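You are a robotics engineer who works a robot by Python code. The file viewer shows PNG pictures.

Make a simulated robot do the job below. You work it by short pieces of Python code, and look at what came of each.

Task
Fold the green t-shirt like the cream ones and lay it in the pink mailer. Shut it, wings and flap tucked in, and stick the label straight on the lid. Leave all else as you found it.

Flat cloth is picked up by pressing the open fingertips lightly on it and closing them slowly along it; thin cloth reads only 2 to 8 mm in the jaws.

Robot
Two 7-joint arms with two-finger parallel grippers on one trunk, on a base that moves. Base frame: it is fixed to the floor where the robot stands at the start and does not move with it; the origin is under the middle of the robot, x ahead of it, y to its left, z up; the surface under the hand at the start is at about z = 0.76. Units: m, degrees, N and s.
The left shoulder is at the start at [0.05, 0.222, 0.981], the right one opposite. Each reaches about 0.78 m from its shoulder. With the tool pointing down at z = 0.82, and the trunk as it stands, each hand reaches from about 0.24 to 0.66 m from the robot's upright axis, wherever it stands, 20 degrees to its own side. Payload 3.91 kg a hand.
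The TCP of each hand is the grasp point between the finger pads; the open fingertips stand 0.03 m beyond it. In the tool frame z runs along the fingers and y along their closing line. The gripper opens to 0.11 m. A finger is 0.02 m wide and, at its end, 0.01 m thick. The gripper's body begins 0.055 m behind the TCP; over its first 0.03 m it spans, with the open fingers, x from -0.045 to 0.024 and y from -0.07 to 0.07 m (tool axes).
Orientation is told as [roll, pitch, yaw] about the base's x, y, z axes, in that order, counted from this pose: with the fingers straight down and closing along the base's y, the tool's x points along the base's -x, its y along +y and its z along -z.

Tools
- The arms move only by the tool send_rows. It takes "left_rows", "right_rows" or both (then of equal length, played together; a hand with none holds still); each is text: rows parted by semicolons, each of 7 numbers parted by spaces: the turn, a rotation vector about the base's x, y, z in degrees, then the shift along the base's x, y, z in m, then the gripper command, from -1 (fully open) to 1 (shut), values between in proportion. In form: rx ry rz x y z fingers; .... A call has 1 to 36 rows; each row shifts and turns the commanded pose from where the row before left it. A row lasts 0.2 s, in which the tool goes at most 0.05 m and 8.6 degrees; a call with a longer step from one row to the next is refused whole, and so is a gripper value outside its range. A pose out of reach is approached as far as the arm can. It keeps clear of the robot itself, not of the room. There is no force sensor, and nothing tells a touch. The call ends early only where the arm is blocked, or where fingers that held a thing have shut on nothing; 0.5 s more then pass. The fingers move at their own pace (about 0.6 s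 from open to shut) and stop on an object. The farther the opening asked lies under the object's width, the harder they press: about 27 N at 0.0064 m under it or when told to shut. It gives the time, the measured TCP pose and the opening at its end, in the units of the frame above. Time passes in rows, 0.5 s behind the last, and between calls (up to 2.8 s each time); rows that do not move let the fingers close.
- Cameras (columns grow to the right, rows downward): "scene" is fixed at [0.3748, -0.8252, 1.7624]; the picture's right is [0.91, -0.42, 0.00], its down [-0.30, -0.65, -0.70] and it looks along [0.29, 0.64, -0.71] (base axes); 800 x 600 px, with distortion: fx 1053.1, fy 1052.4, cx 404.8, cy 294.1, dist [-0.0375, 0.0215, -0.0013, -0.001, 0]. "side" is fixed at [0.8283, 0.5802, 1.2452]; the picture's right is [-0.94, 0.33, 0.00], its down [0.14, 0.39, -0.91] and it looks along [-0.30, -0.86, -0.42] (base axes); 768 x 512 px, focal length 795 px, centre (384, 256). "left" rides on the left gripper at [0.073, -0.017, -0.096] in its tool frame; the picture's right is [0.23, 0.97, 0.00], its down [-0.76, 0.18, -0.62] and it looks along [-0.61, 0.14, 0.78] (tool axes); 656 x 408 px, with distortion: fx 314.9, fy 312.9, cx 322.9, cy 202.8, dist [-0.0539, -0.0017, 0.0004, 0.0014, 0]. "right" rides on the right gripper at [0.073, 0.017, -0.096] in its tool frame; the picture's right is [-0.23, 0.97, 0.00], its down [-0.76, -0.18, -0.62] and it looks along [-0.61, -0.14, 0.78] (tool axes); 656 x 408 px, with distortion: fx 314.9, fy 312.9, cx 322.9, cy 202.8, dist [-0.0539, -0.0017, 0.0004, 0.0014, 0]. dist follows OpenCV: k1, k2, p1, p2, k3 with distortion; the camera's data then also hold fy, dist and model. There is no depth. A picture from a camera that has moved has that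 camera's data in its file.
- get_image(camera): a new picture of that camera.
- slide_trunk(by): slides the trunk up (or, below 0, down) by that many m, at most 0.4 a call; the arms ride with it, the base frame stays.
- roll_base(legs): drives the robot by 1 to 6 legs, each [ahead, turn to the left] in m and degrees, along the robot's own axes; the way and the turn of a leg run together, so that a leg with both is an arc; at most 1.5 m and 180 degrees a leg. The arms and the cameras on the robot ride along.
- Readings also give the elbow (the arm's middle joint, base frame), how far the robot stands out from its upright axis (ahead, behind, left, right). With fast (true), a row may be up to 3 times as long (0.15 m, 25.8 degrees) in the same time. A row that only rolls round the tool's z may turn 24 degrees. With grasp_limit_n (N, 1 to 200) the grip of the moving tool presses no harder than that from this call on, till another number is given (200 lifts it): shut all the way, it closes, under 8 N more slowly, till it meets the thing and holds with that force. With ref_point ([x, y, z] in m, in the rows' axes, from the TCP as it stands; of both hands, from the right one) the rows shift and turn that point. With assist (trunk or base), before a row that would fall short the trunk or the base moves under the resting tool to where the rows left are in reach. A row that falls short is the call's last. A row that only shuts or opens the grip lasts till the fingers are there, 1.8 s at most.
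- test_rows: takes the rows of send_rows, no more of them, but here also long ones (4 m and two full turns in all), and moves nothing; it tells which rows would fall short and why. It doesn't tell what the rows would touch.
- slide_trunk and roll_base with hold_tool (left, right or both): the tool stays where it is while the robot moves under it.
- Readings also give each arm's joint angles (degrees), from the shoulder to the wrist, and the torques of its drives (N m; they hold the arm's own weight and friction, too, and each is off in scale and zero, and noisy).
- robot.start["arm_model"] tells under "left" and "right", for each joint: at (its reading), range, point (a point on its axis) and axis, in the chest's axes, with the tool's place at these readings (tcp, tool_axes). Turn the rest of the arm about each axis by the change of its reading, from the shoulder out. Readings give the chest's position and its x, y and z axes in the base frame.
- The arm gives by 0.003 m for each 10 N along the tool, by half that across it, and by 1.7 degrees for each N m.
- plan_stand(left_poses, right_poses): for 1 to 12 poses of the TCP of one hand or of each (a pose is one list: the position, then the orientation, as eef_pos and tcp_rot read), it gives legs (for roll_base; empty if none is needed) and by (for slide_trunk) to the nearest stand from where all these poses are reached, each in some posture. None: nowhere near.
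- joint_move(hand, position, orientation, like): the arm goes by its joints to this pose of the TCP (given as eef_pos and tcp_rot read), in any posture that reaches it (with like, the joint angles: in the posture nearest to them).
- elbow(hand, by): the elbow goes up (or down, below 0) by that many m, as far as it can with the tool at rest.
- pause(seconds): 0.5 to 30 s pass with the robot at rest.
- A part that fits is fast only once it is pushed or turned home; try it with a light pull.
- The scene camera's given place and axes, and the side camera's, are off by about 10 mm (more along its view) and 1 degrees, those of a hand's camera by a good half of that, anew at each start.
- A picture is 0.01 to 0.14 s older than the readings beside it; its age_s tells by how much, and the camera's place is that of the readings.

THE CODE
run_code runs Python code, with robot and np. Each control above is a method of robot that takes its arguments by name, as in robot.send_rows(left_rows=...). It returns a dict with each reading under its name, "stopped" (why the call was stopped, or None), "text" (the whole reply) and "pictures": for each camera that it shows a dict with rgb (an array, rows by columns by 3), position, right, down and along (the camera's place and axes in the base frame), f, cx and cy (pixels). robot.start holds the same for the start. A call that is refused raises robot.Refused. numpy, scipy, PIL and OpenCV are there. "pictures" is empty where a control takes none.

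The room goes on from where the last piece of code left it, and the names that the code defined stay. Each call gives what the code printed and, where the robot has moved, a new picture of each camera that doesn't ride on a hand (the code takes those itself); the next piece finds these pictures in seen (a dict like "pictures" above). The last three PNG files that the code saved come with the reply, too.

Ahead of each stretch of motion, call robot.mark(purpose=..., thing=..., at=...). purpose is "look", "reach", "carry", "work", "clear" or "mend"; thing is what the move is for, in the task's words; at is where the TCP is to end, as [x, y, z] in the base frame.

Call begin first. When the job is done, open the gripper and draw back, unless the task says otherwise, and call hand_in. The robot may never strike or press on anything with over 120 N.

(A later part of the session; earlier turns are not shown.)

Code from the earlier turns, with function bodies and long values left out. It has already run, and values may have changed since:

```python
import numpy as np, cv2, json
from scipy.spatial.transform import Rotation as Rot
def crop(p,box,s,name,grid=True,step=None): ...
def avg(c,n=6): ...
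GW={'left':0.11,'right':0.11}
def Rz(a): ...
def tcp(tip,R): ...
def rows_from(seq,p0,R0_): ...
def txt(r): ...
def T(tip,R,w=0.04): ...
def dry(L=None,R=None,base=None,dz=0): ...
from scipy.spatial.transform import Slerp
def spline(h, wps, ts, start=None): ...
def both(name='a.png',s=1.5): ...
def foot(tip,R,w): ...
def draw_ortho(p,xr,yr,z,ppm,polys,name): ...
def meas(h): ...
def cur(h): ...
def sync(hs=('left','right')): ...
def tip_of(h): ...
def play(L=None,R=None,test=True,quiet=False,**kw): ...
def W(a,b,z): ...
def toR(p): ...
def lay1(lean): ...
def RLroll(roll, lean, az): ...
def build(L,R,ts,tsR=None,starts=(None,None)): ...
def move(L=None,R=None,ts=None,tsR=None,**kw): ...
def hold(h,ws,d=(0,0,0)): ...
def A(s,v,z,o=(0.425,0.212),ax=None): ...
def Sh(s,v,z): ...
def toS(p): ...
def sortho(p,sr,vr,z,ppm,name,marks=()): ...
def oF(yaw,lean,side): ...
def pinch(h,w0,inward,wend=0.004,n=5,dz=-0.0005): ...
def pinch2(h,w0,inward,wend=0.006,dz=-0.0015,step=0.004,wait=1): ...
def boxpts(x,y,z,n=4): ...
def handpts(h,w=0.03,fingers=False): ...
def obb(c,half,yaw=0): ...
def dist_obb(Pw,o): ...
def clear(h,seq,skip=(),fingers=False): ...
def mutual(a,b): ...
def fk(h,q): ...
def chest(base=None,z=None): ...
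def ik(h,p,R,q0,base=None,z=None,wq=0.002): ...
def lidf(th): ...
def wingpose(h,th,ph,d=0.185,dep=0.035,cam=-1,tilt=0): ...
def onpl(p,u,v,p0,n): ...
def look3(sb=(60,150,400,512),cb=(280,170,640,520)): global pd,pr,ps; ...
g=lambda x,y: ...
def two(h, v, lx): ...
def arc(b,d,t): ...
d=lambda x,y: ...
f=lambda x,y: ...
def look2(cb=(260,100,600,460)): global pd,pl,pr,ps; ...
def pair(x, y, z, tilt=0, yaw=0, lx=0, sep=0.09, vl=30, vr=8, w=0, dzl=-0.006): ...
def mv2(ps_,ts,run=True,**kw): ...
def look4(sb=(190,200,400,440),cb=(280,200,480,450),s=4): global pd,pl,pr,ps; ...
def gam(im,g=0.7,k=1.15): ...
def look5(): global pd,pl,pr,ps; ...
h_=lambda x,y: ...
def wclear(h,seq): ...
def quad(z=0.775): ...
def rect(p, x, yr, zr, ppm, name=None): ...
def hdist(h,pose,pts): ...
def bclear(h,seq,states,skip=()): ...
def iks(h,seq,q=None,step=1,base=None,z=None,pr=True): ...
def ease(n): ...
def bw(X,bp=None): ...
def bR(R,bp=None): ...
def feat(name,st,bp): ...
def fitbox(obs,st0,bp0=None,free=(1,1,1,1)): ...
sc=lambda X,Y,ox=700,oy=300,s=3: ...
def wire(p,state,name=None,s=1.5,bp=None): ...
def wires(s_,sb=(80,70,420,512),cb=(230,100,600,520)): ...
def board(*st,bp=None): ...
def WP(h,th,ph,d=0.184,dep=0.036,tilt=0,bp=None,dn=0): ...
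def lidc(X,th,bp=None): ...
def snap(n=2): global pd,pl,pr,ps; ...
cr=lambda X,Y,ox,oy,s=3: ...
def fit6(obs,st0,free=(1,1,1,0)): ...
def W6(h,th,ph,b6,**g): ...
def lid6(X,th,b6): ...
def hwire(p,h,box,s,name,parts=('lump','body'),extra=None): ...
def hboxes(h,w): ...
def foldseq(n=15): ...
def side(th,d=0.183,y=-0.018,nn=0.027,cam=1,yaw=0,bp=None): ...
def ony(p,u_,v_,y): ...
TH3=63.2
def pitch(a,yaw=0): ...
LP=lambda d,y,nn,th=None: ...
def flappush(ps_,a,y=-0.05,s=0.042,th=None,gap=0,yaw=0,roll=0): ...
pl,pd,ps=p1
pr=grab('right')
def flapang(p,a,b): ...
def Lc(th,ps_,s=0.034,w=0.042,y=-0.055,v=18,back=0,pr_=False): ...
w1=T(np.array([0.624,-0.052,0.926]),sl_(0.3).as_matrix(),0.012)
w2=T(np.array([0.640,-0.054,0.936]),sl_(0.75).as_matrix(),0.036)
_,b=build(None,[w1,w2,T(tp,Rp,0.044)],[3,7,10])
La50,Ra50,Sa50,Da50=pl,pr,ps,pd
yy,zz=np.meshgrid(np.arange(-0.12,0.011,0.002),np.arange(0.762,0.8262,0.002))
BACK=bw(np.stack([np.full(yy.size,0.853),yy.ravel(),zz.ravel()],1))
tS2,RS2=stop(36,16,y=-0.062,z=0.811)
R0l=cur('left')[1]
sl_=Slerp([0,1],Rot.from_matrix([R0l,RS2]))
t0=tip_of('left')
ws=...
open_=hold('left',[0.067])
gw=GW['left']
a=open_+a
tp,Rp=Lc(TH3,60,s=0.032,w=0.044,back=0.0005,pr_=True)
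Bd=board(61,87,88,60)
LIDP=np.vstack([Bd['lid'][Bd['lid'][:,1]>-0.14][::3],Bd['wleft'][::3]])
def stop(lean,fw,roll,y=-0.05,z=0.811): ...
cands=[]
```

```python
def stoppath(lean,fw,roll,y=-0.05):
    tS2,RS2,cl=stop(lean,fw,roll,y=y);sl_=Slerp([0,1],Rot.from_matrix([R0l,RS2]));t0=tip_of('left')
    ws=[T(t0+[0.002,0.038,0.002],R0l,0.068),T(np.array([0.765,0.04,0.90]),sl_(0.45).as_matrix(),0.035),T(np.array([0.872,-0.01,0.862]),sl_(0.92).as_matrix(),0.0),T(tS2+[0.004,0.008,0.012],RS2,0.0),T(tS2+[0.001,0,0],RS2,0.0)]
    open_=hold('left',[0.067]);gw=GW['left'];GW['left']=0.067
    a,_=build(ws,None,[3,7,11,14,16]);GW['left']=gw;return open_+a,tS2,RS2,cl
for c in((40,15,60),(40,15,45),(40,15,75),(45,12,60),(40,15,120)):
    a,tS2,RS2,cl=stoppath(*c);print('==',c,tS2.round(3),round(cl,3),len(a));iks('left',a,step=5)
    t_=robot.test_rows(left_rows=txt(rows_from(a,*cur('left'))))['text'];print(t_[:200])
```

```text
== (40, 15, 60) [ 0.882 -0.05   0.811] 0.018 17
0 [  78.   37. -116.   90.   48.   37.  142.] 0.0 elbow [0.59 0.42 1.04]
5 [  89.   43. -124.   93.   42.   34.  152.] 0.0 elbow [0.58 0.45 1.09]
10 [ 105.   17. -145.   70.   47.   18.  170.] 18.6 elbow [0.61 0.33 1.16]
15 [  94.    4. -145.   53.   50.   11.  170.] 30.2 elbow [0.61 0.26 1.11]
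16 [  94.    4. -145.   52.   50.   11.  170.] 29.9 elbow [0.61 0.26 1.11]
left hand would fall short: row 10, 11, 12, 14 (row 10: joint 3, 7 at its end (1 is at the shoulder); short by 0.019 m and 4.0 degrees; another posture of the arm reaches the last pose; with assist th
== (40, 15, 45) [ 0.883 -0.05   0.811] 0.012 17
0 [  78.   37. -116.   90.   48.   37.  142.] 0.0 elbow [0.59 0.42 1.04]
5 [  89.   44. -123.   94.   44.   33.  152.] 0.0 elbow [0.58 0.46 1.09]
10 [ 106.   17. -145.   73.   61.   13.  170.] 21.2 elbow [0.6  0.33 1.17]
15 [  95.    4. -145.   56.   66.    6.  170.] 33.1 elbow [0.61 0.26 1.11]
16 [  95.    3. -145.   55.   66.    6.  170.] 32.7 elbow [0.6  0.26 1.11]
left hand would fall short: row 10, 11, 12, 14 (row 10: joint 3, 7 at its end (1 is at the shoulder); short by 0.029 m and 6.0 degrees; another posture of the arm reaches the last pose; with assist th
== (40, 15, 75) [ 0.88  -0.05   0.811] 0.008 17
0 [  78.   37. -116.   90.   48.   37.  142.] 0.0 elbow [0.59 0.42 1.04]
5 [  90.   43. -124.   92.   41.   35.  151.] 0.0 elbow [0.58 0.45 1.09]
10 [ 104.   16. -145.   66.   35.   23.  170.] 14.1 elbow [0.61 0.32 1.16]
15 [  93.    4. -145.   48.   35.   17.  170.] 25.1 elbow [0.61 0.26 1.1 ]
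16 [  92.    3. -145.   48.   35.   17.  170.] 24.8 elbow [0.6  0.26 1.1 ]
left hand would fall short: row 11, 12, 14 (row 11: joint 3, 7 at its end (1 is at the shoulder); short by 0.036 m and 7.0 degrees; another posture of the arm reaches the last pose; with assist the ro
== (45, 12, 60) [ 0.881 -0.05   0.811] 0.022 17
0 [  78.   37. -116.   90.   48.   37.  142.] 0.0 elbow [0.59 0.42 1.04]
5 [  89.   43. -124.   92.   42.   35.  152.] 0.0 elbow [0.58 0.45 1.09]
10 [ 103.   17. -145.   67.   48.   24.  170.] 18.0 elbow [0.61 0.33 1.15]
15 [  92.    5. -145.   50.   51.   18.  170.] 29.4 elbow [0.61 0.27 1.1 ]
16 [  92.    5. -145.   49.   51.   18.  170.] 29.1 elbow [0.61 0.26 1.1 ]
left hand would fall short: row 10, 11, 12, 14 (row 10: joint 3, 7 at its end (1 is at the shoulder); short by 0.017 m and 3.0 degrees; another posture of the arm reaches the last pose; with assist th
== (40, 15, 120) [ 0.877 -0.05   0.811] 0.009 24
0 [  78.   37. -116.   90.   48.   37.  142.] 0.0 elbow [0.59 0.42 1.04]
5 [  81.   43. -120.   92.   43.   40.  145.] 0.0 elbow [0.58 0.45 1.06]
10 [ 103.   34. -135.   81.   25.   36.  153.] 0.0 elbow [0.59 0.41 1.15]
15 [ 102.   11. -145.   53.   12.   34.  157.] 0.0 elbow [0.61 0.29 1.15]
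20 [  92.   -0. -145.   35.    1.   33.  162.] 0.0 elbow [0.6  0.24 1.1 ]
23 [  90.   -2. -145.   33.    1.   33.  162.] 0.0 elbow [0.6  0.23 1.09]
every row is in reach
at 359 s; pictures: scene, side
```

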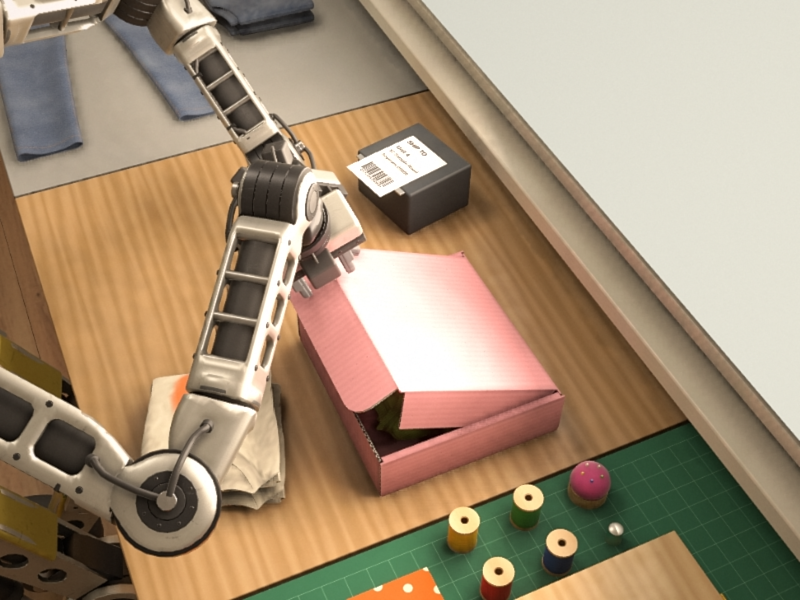

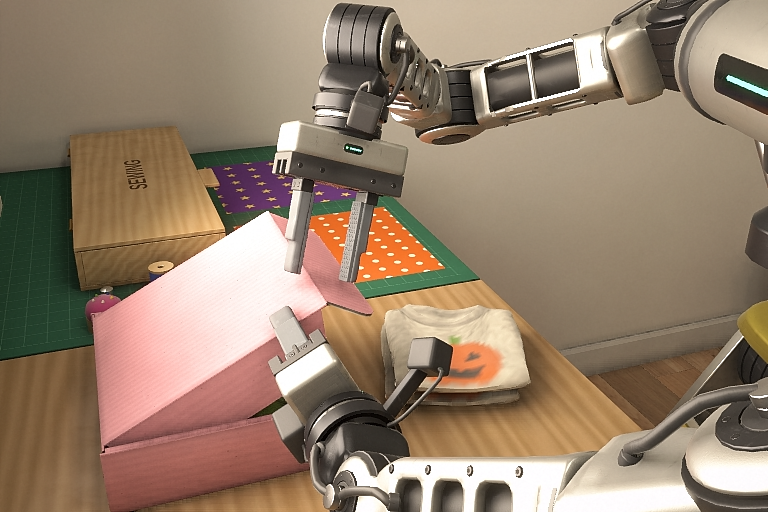

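```python
for c in((40,15,135),(45,15,135),(45,15,120),(48,12,125),(45,12,145)):
    a,tS2,RS2,cl=stoppath(*c);print('==',c,tS2.round(3),round(cl,3),len(a));qq_=iks('left',a,pr=False);print(np.round(qq_[-1][0]),max(x[1] for x in qq_))
    bclear('left',a[4:-3],[(62,87,88,60)]*len(a));clear('left',a,skip=('lid','box','stack'),fingers=True)
    t_=robot.test_rows(left_rows=txt(rows_from(a,*cur('left'))))['text'];print(t_[:100])
```

```text
== (40, 15, 135) [ 0.881 -0.05   0.811] 0.021 29
[  89.   -3. -145.   30.    1.   35.  147.] 2.584011627376131e-05
left {'lid': (0.0095, 'fin-', 21), 'wleft': (0.0172, 'tip+', 0), 'wright': (0.178, 'tip-', 21), 'flap': (0.0368, 'tip-', 0)}
left {'table': (0.041, 28), 'printer': (0.046, 15), 'label': (0.033, 11)}
every row is in reach
== (45, 15, 135) [ 0.881 -0.05   0.811] 0.019 29
[  88.   -0. -142.   32.    7.   33.  139.] 2.2570770149627627e-05
left {'lid': (0.0093, 'fin-', 21), 'wleft': (0.0171, 'tip+', 0), 'wright': (0.1789, 'tip-', 21), 'flap': (0.0368, 'tip-', 0)}
left {'table': (0.041, 28), 'printer': (0.038, 16), 'label': (0.031, 11)}
every row is in reach
== (45, 15, 120) [ 0.878 -0.05   0.811] 0.014 24
[  89.   -0. -145.   34.   12.   31.  152.] 2.8632579714509422e-05
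left {'lid': (0.0122, 'tip-', 16), 'wleft': (0.019, 'fin+', 16), 'wright': (0.183, 'tip-', 16), 'flap': (0.0409, 'tip-', 0)}
left {'table': (0.04, 23), 'printer': (0.035, 14), 'label': (0.031, 10)}
every row is in reach
== (48, 12, 125) [ 0.878 -0.05   0.811] 0.024 24
[  85.   -0. -141.   26.   11.   39.  145.] 3.8432333596998184e-05
left {'lid': (0.0122, 'tip-', 16), 'wleft': (0.0205, 'fin+', 16), 'wright': (0.1829, 'tip-', 16), 'flap': (0.0409, 'tip-', 0)}
left {'table': (0.04, 23), 'printer': (0.031, 14), 'label': (0.028, 10)}
every row is in reach
== (45, 12, 145) [ 0.881 -0.05   0.811] 0.015 29
[  84.   -2. -139.   21.    3.   42.  131.] 4.41836760710147e-05
left {'lid': (0.0087, 'fin-', 21), 'wleft': (0.0171, 'tip+', 0), 'wright': (0.1783, 'tip-', 21), 'flap': (0.0368, 'tip-', 0)}
left {'table': (0.041, 28), 'printer': (0.038, 15), 'label': (0.028, 11)}
every row is in reach
at 359 s; pictures: scene, side
```

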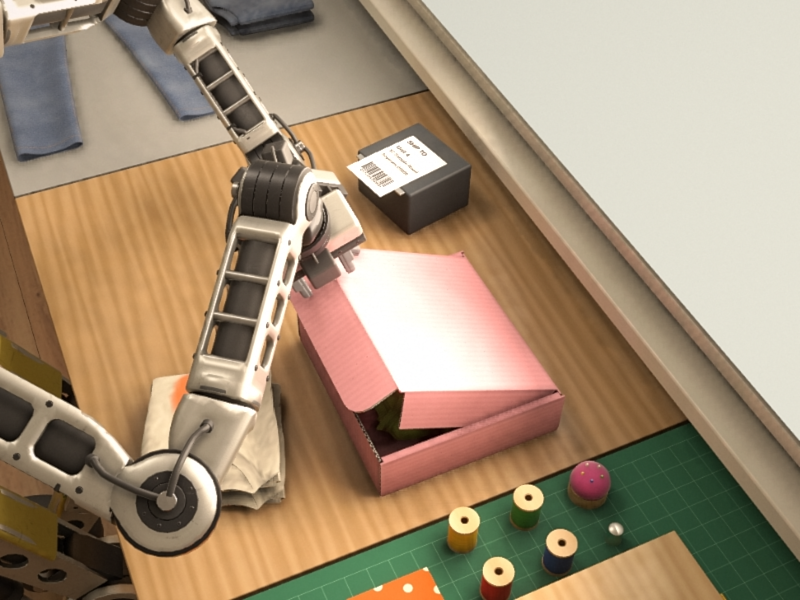

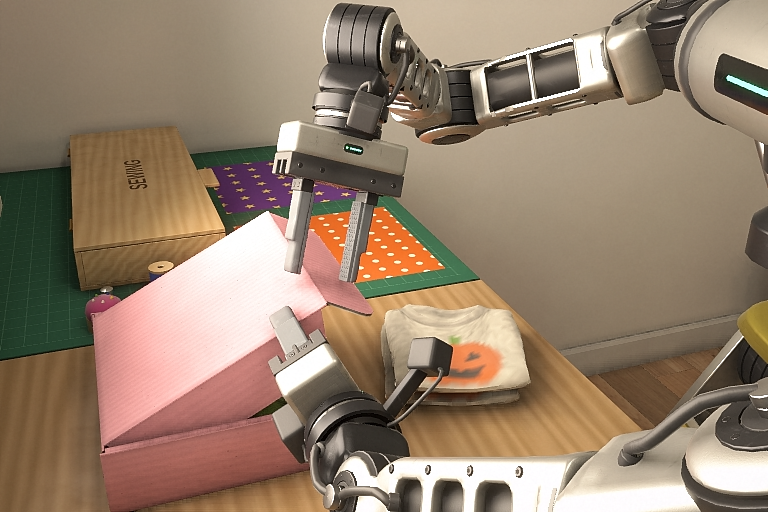

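```python
tp,Rp=Lc(TH3,60,s=0.032,w=0.044,back=0.0)
b=spline('right',[T(tp,Rp,0.044)],[2])
robot.mark(purpose='reach',thing="pink mailer's lid and flap",at=[float(x) for x in b[-1][0]])
o=play(None,b);print('left',tip_of('left'))
tS2,RS2,cl=stop(44,15,122);sl_=Slerp([0,1],Rot.from_matrix([R0l,RS2]));t0=tip_of('left')
ws=[T(t0+[0.002,0.038,0.002],R0l,0.068),T(np.array([0.765,0.042,0.905]),sl_(0.42).as_matrix(),0.035),T(np.array([0.868,-0.005,0.872]),sl_(0.84).as_matrix(),0.0),T(tS2+[0.008,0.008,0.012],RS2,0.0)]
open_=hold('left',[0.067]);gw=GW['left'];GW['left']=0.067
a,_=build(ws,None,[3,8,13,17]);GW['left']=gw;a=open_+a;print(len(a))
bclear('left',a[4:],[(62,87,88,60)]*len(a));clear('left',a,skip=('lid','box','stack'),fingers=True);mutual(a,b[-1:])
snap(1);La51=pl;crop(pl,(200,0,450,160),4,'a.png');crop(pd,(250,220,420,350),6,'b.png')
```

```text
right tip [ 0.6518 -0.0537  0.9153] err mm [0.3 0.6 0.2] deg [ 0.  -0.   0.2] w 0.044 q [64.4, 31.3, -54.2, 104.4, -105.3, 93.0, -43.0]
t 360.8 stopped None chest z 1.1039
left [ 0.6807 -0.018   0.8825]
19
left {'lid': (0.016, 'tip-', 14), 'wleft': (0.0234, 'fin+', 14), 'wright': (0.1833, 'tip-', 14), 'flap': (0.0463, 'tip-', 0)}
left {'table': (0.049, 0), 'printer': (0.038, 13), 'label': (0.034, 9)}
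hands apart 0.028 0
at 361 s; pictures: scene, side, a.png, b.png
```

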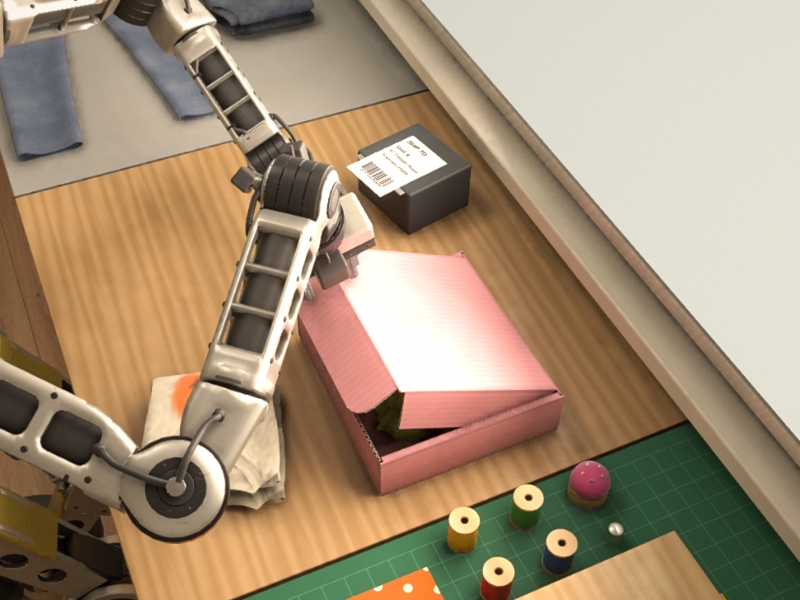

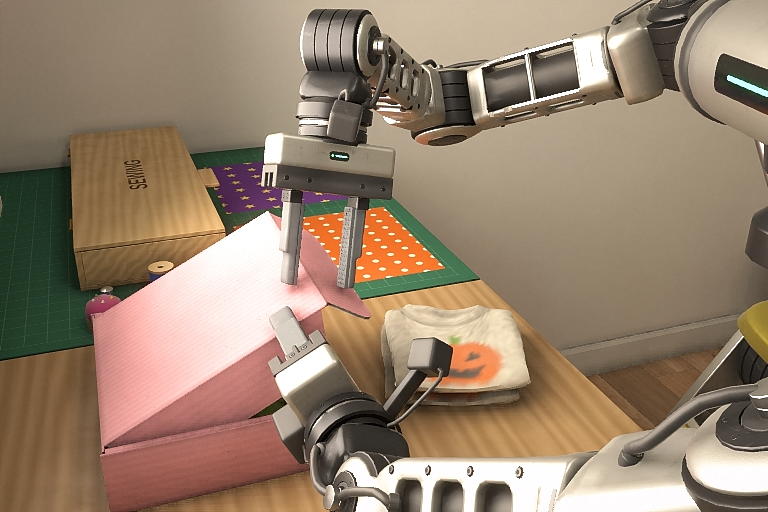

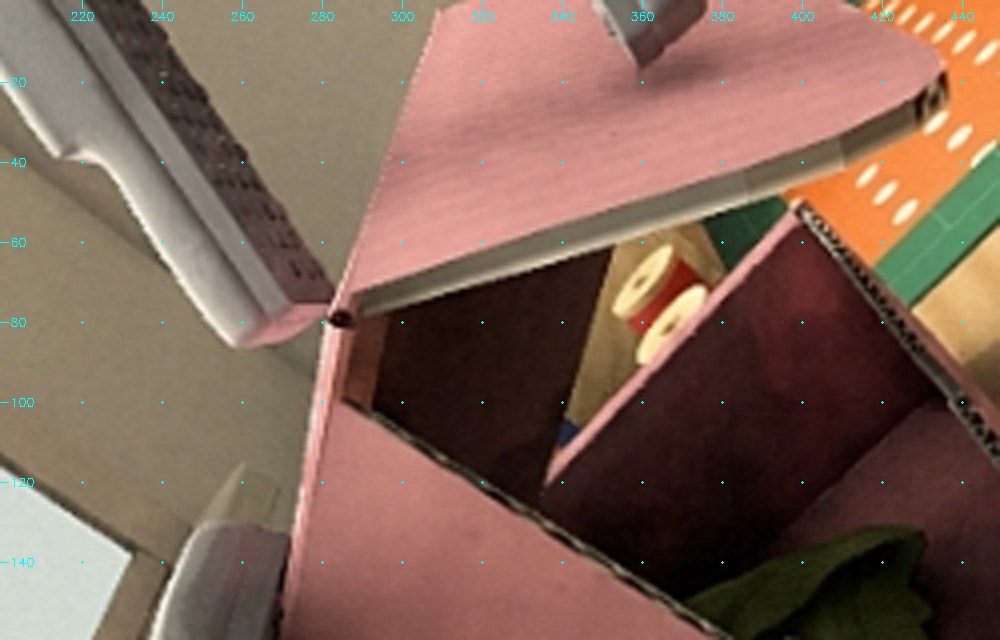

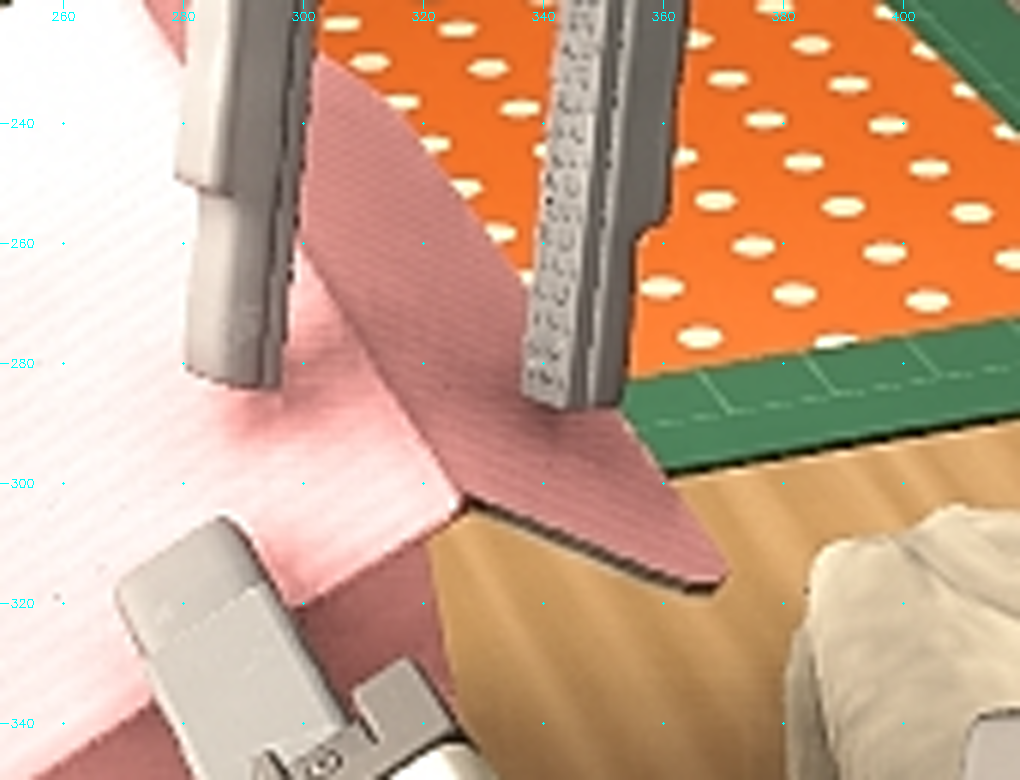

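```python
robot.mark(purpose='reach',thing="pink mailer's back wall, to steady it",at=[float(x) for x in tcp(tS2,RS2)])
o=play(a,None);print(tip_of('right'))
snap();wires((TH3,87,88,60),sb=(40,150,440,512))
```

```text
left tip [ 0.8853 -0.0423  0.8233] err mm [-0.8 -0.2  0.3] deg [-0.2 -0.  -0.2] w 0.0 q [90.7, 2.9, -139.1, 36.4, 1.0, 32.1, 155.8]
t 365.3 stopped None chest z 1.1009
[ 0.652  -0.0541  0.9151]
at 365 s; pictures: scene, side, a.png, b.png, c.png
```

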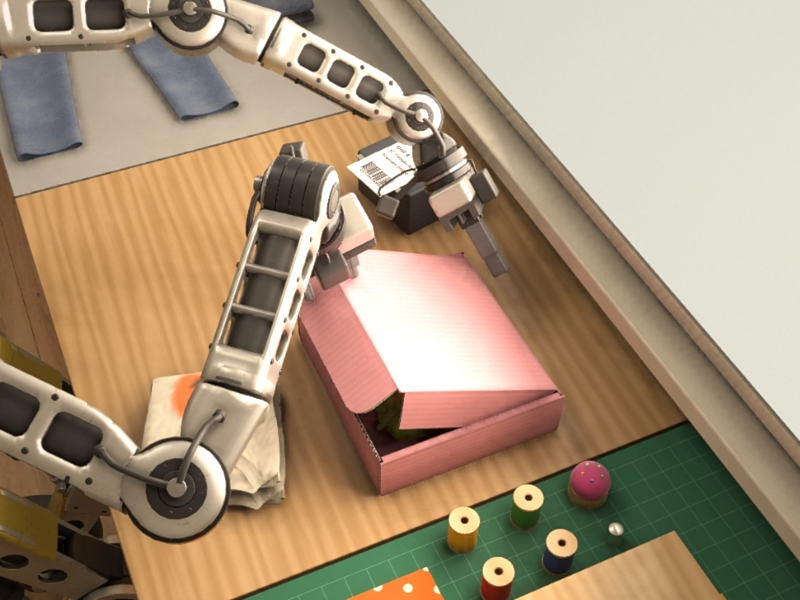

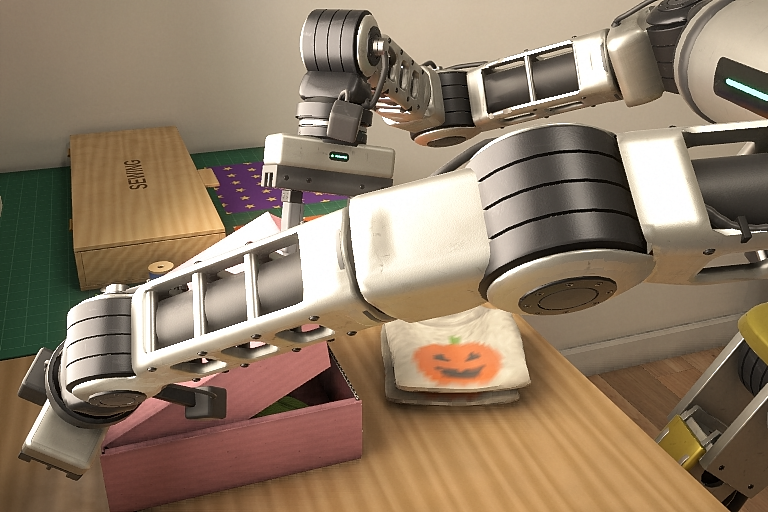

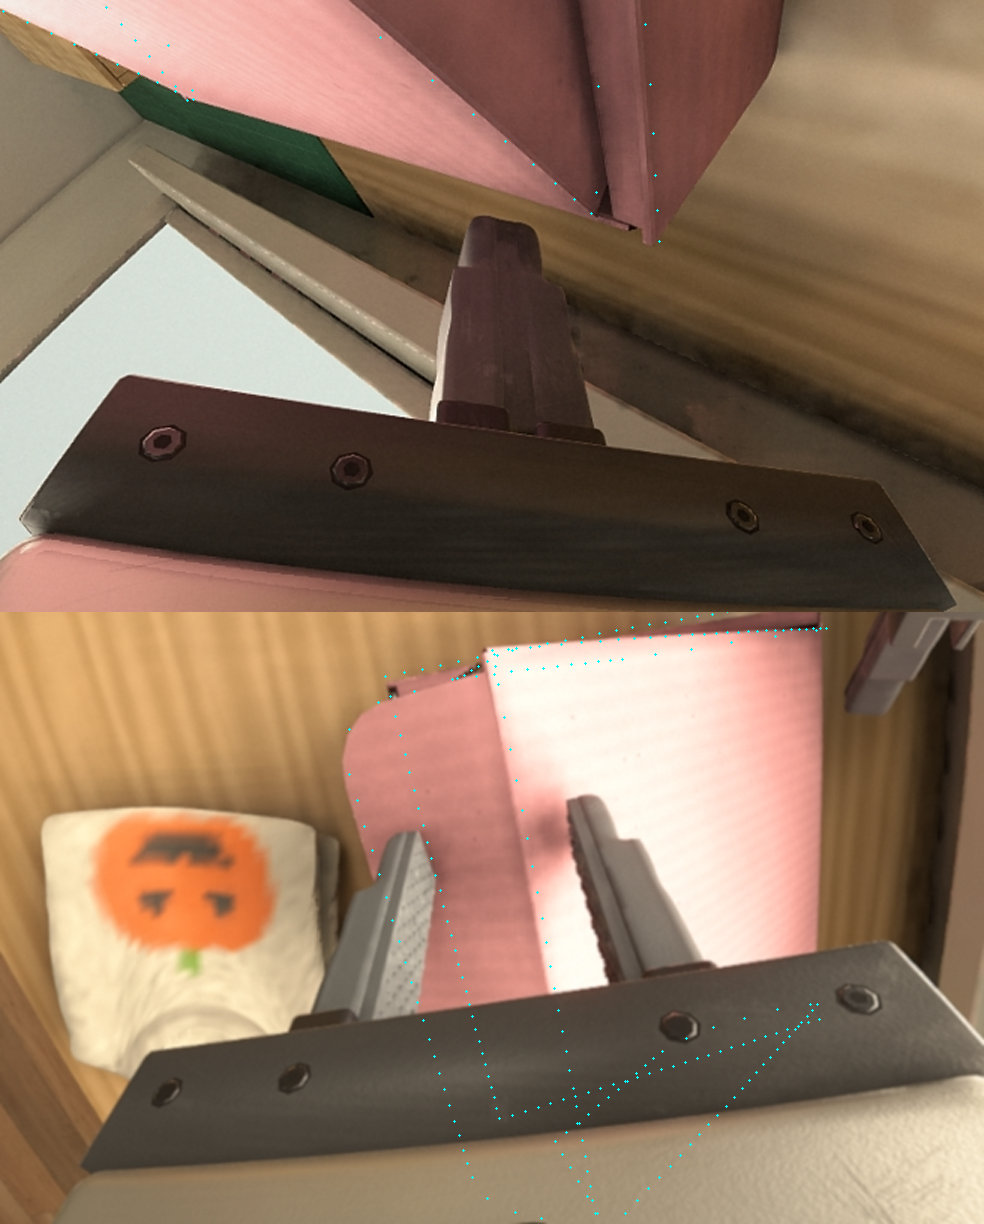

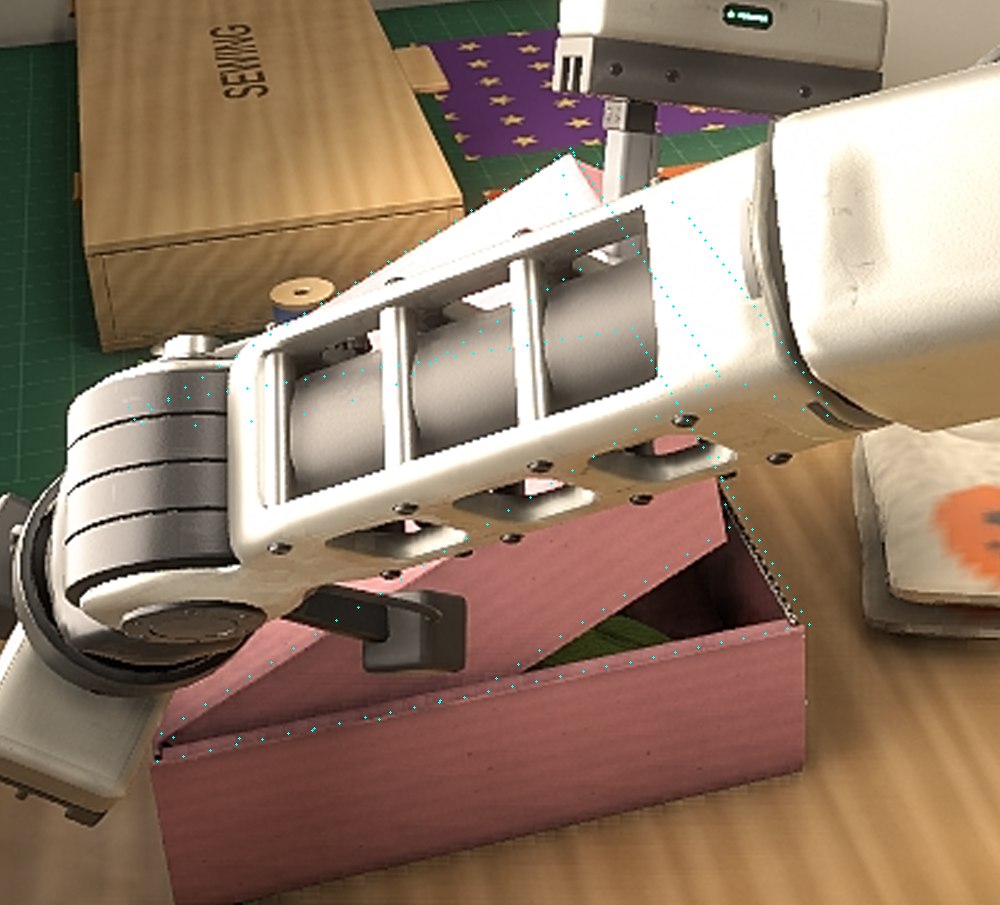

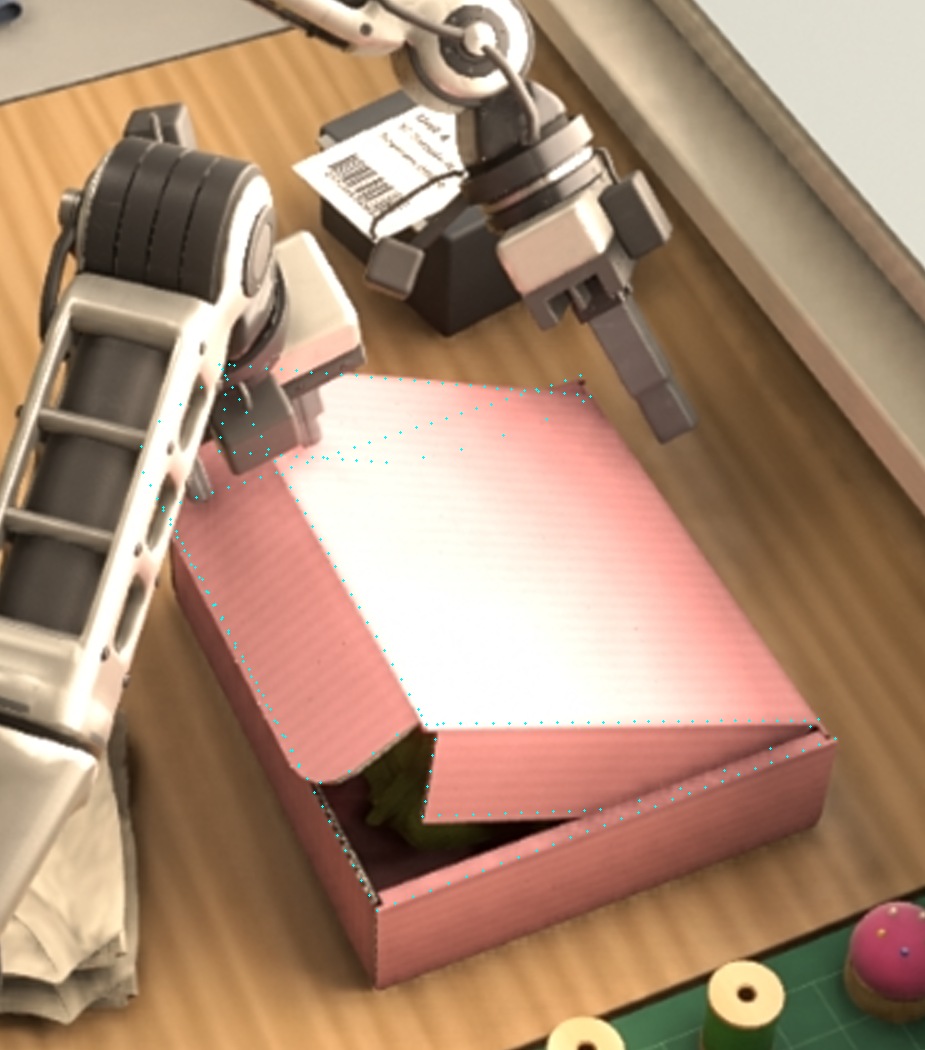

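```python
a=spline('left',[T(tS2+[-0.0015,0,0],RS2,0.0)],[3])
o=play(a,None)
k_=ease(10);sts=[(TH3+(70.5-TH3)*k**1.5,60+(113-60)*k,0.032+0.002*k) for k in k_]
b=[T(*Lc(th,ps_,s=s_,w=0.044,back=0.0),0.044) for th,ps_,s_ in sts]
clear('right',b,skip=('lid',),fingers=True);mutual(a[-1:],b)
robot.mark(purpose='work',thing="pink mailer's flap",at=[float(x) for x in b[-1][0]])
o=play(None,b);print('left',tip_of('left'))
snap();wires((70.5,87,88,106),sb=(40,150,440,512))
```

```text
left tip [ 0.8766 -0.0491  0.8113] err mm [-0.   1.   0.3] deg [-0.2  0.  -0.1] w 0.0 q [90.0, 2.6, -138.9, 38.3, 1.0, 29.5, 155.6]
t 366.3 stopped None chest z 1.1011
right {'table': (0.098, 9), 'printer': (0.229, 9), 'label': (0.217, 9), 'box': (0.034, 9), 'stack': (0.086, 9)}
hands apart 0.094 9
right tip [ 0.6636 -0.0545  0.8776] err mm [-2.1 -0.3  0.6] deg [0.  0.1 0.2] w 0.0445 q [54.9, 37.5, -56.2, 114.5, -121.9, 77.0, -44.2]
t 368.7 stopped None chest z 1.1011
left [ 0.8773 -0.0487  0.8122]
at 369 s; pictures: scene, side, a.png, b.png, c.png
```

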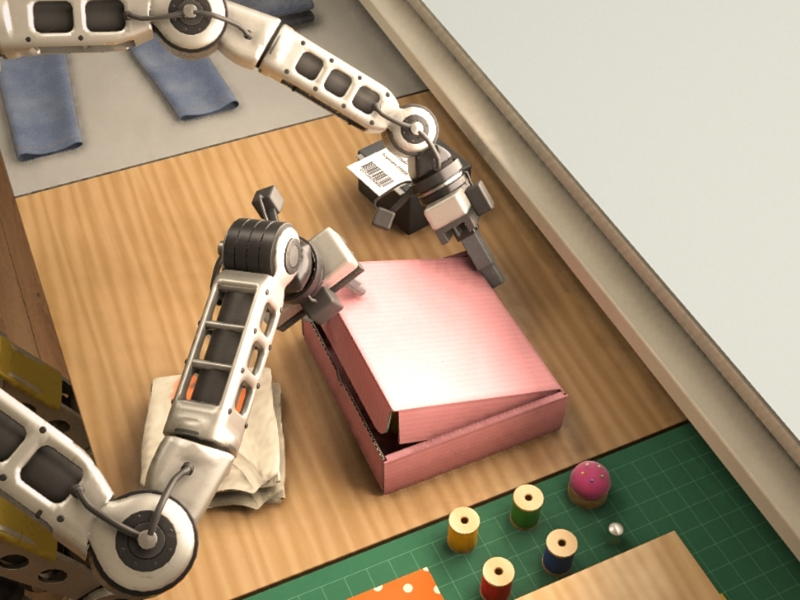

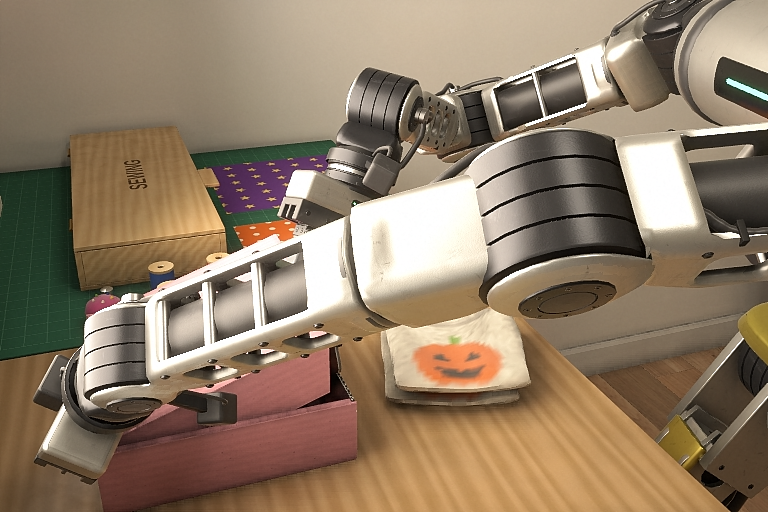

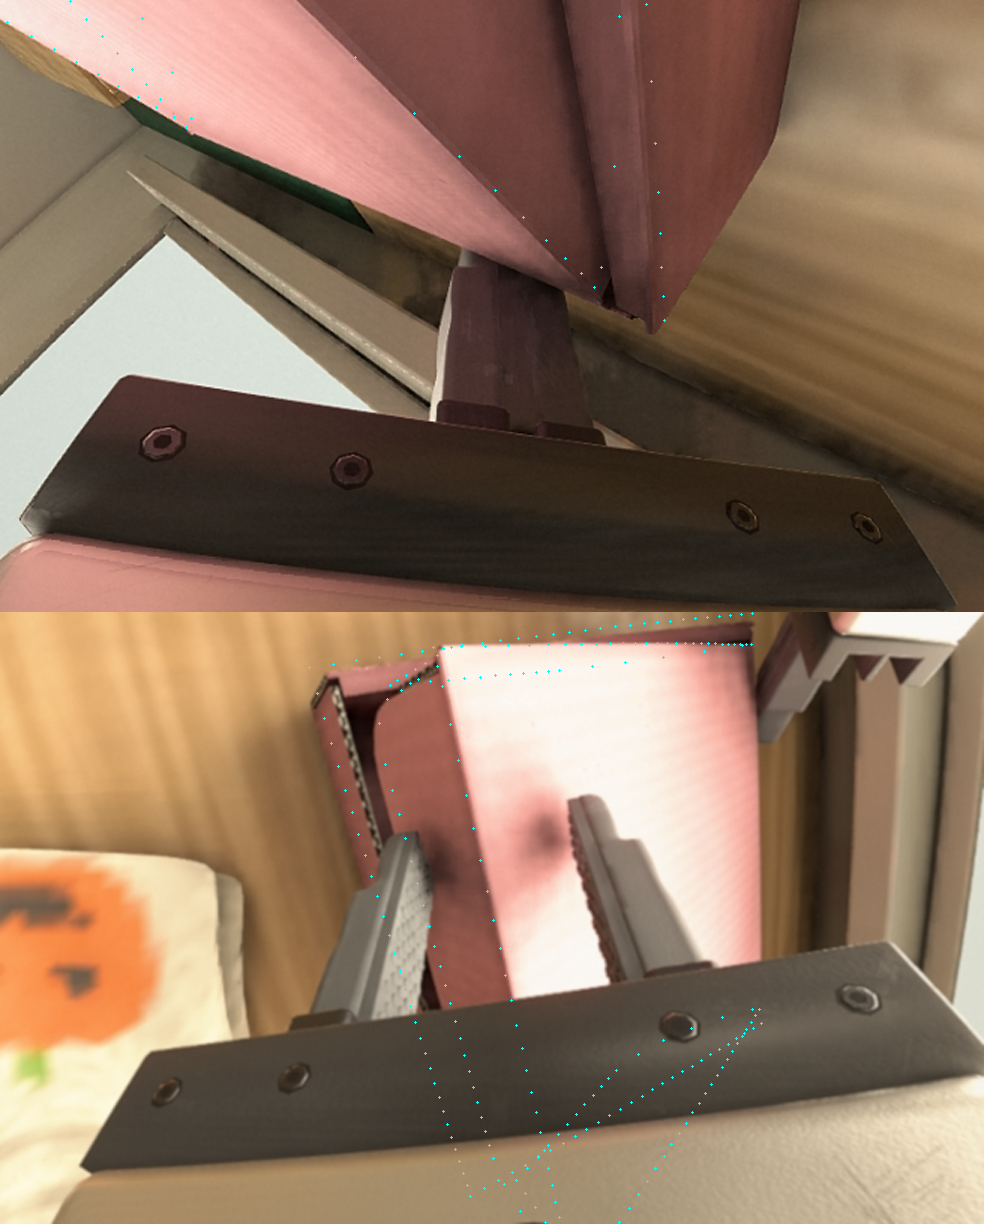

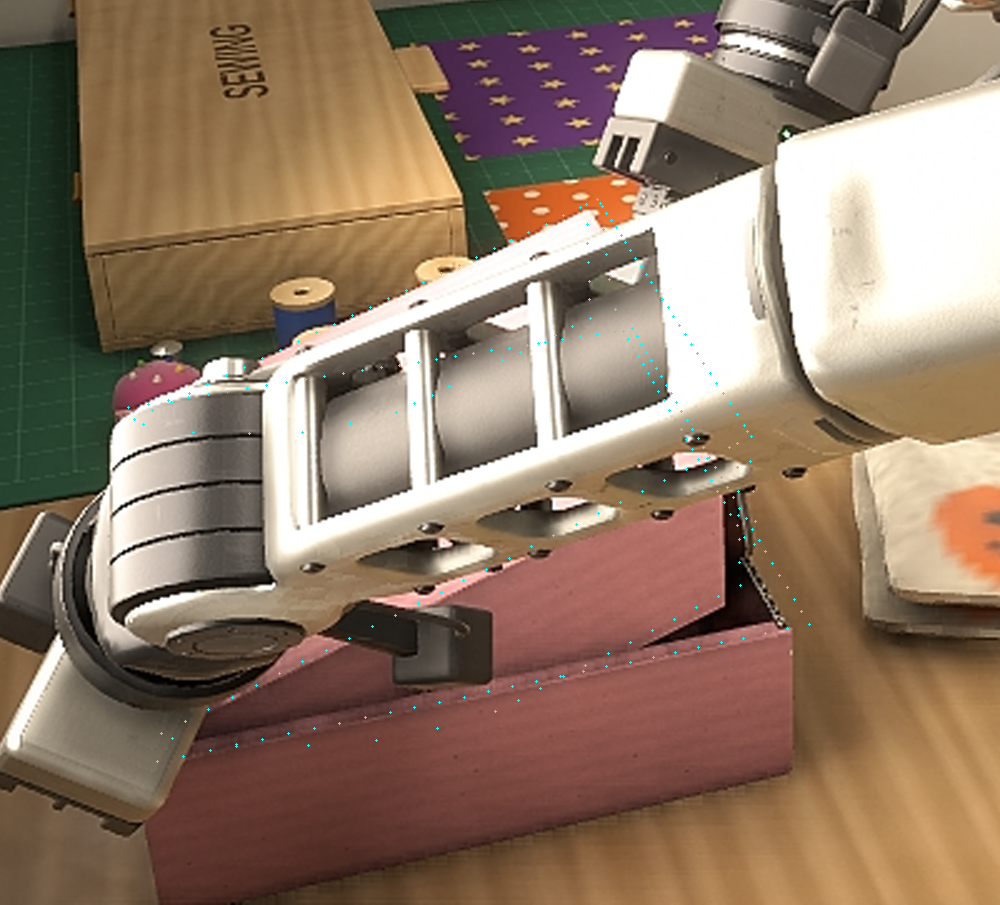

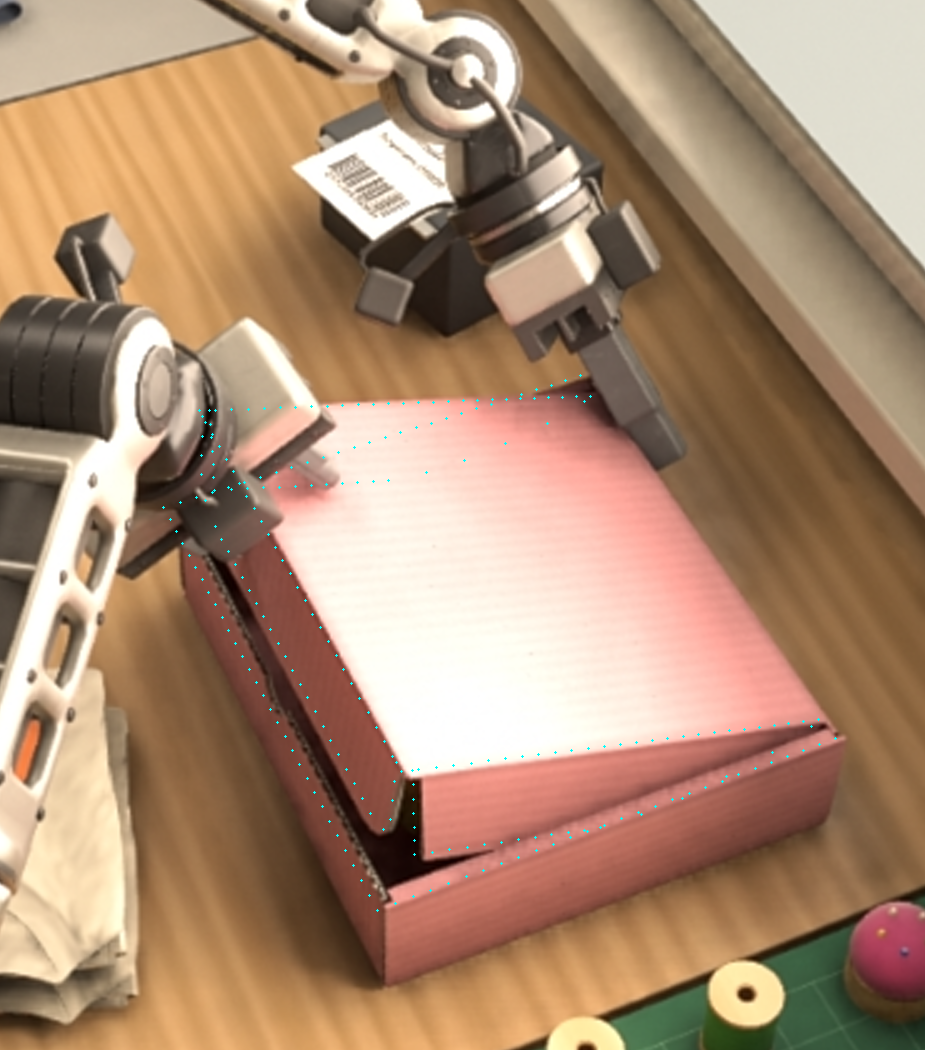

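```python
La52,Ra52,Sa52,Da52=pl,pr,avg('scene',8),avg('side',6)
crop(Sa52,(320,350,440,500),8,'a.png');crop(pr,(190,10,350,170),6,'b.png');crop(Da52,(300,330,380,420),10,'c.png')
```

```text
at 369 s; pictures: a.png, b.png, c.png
```

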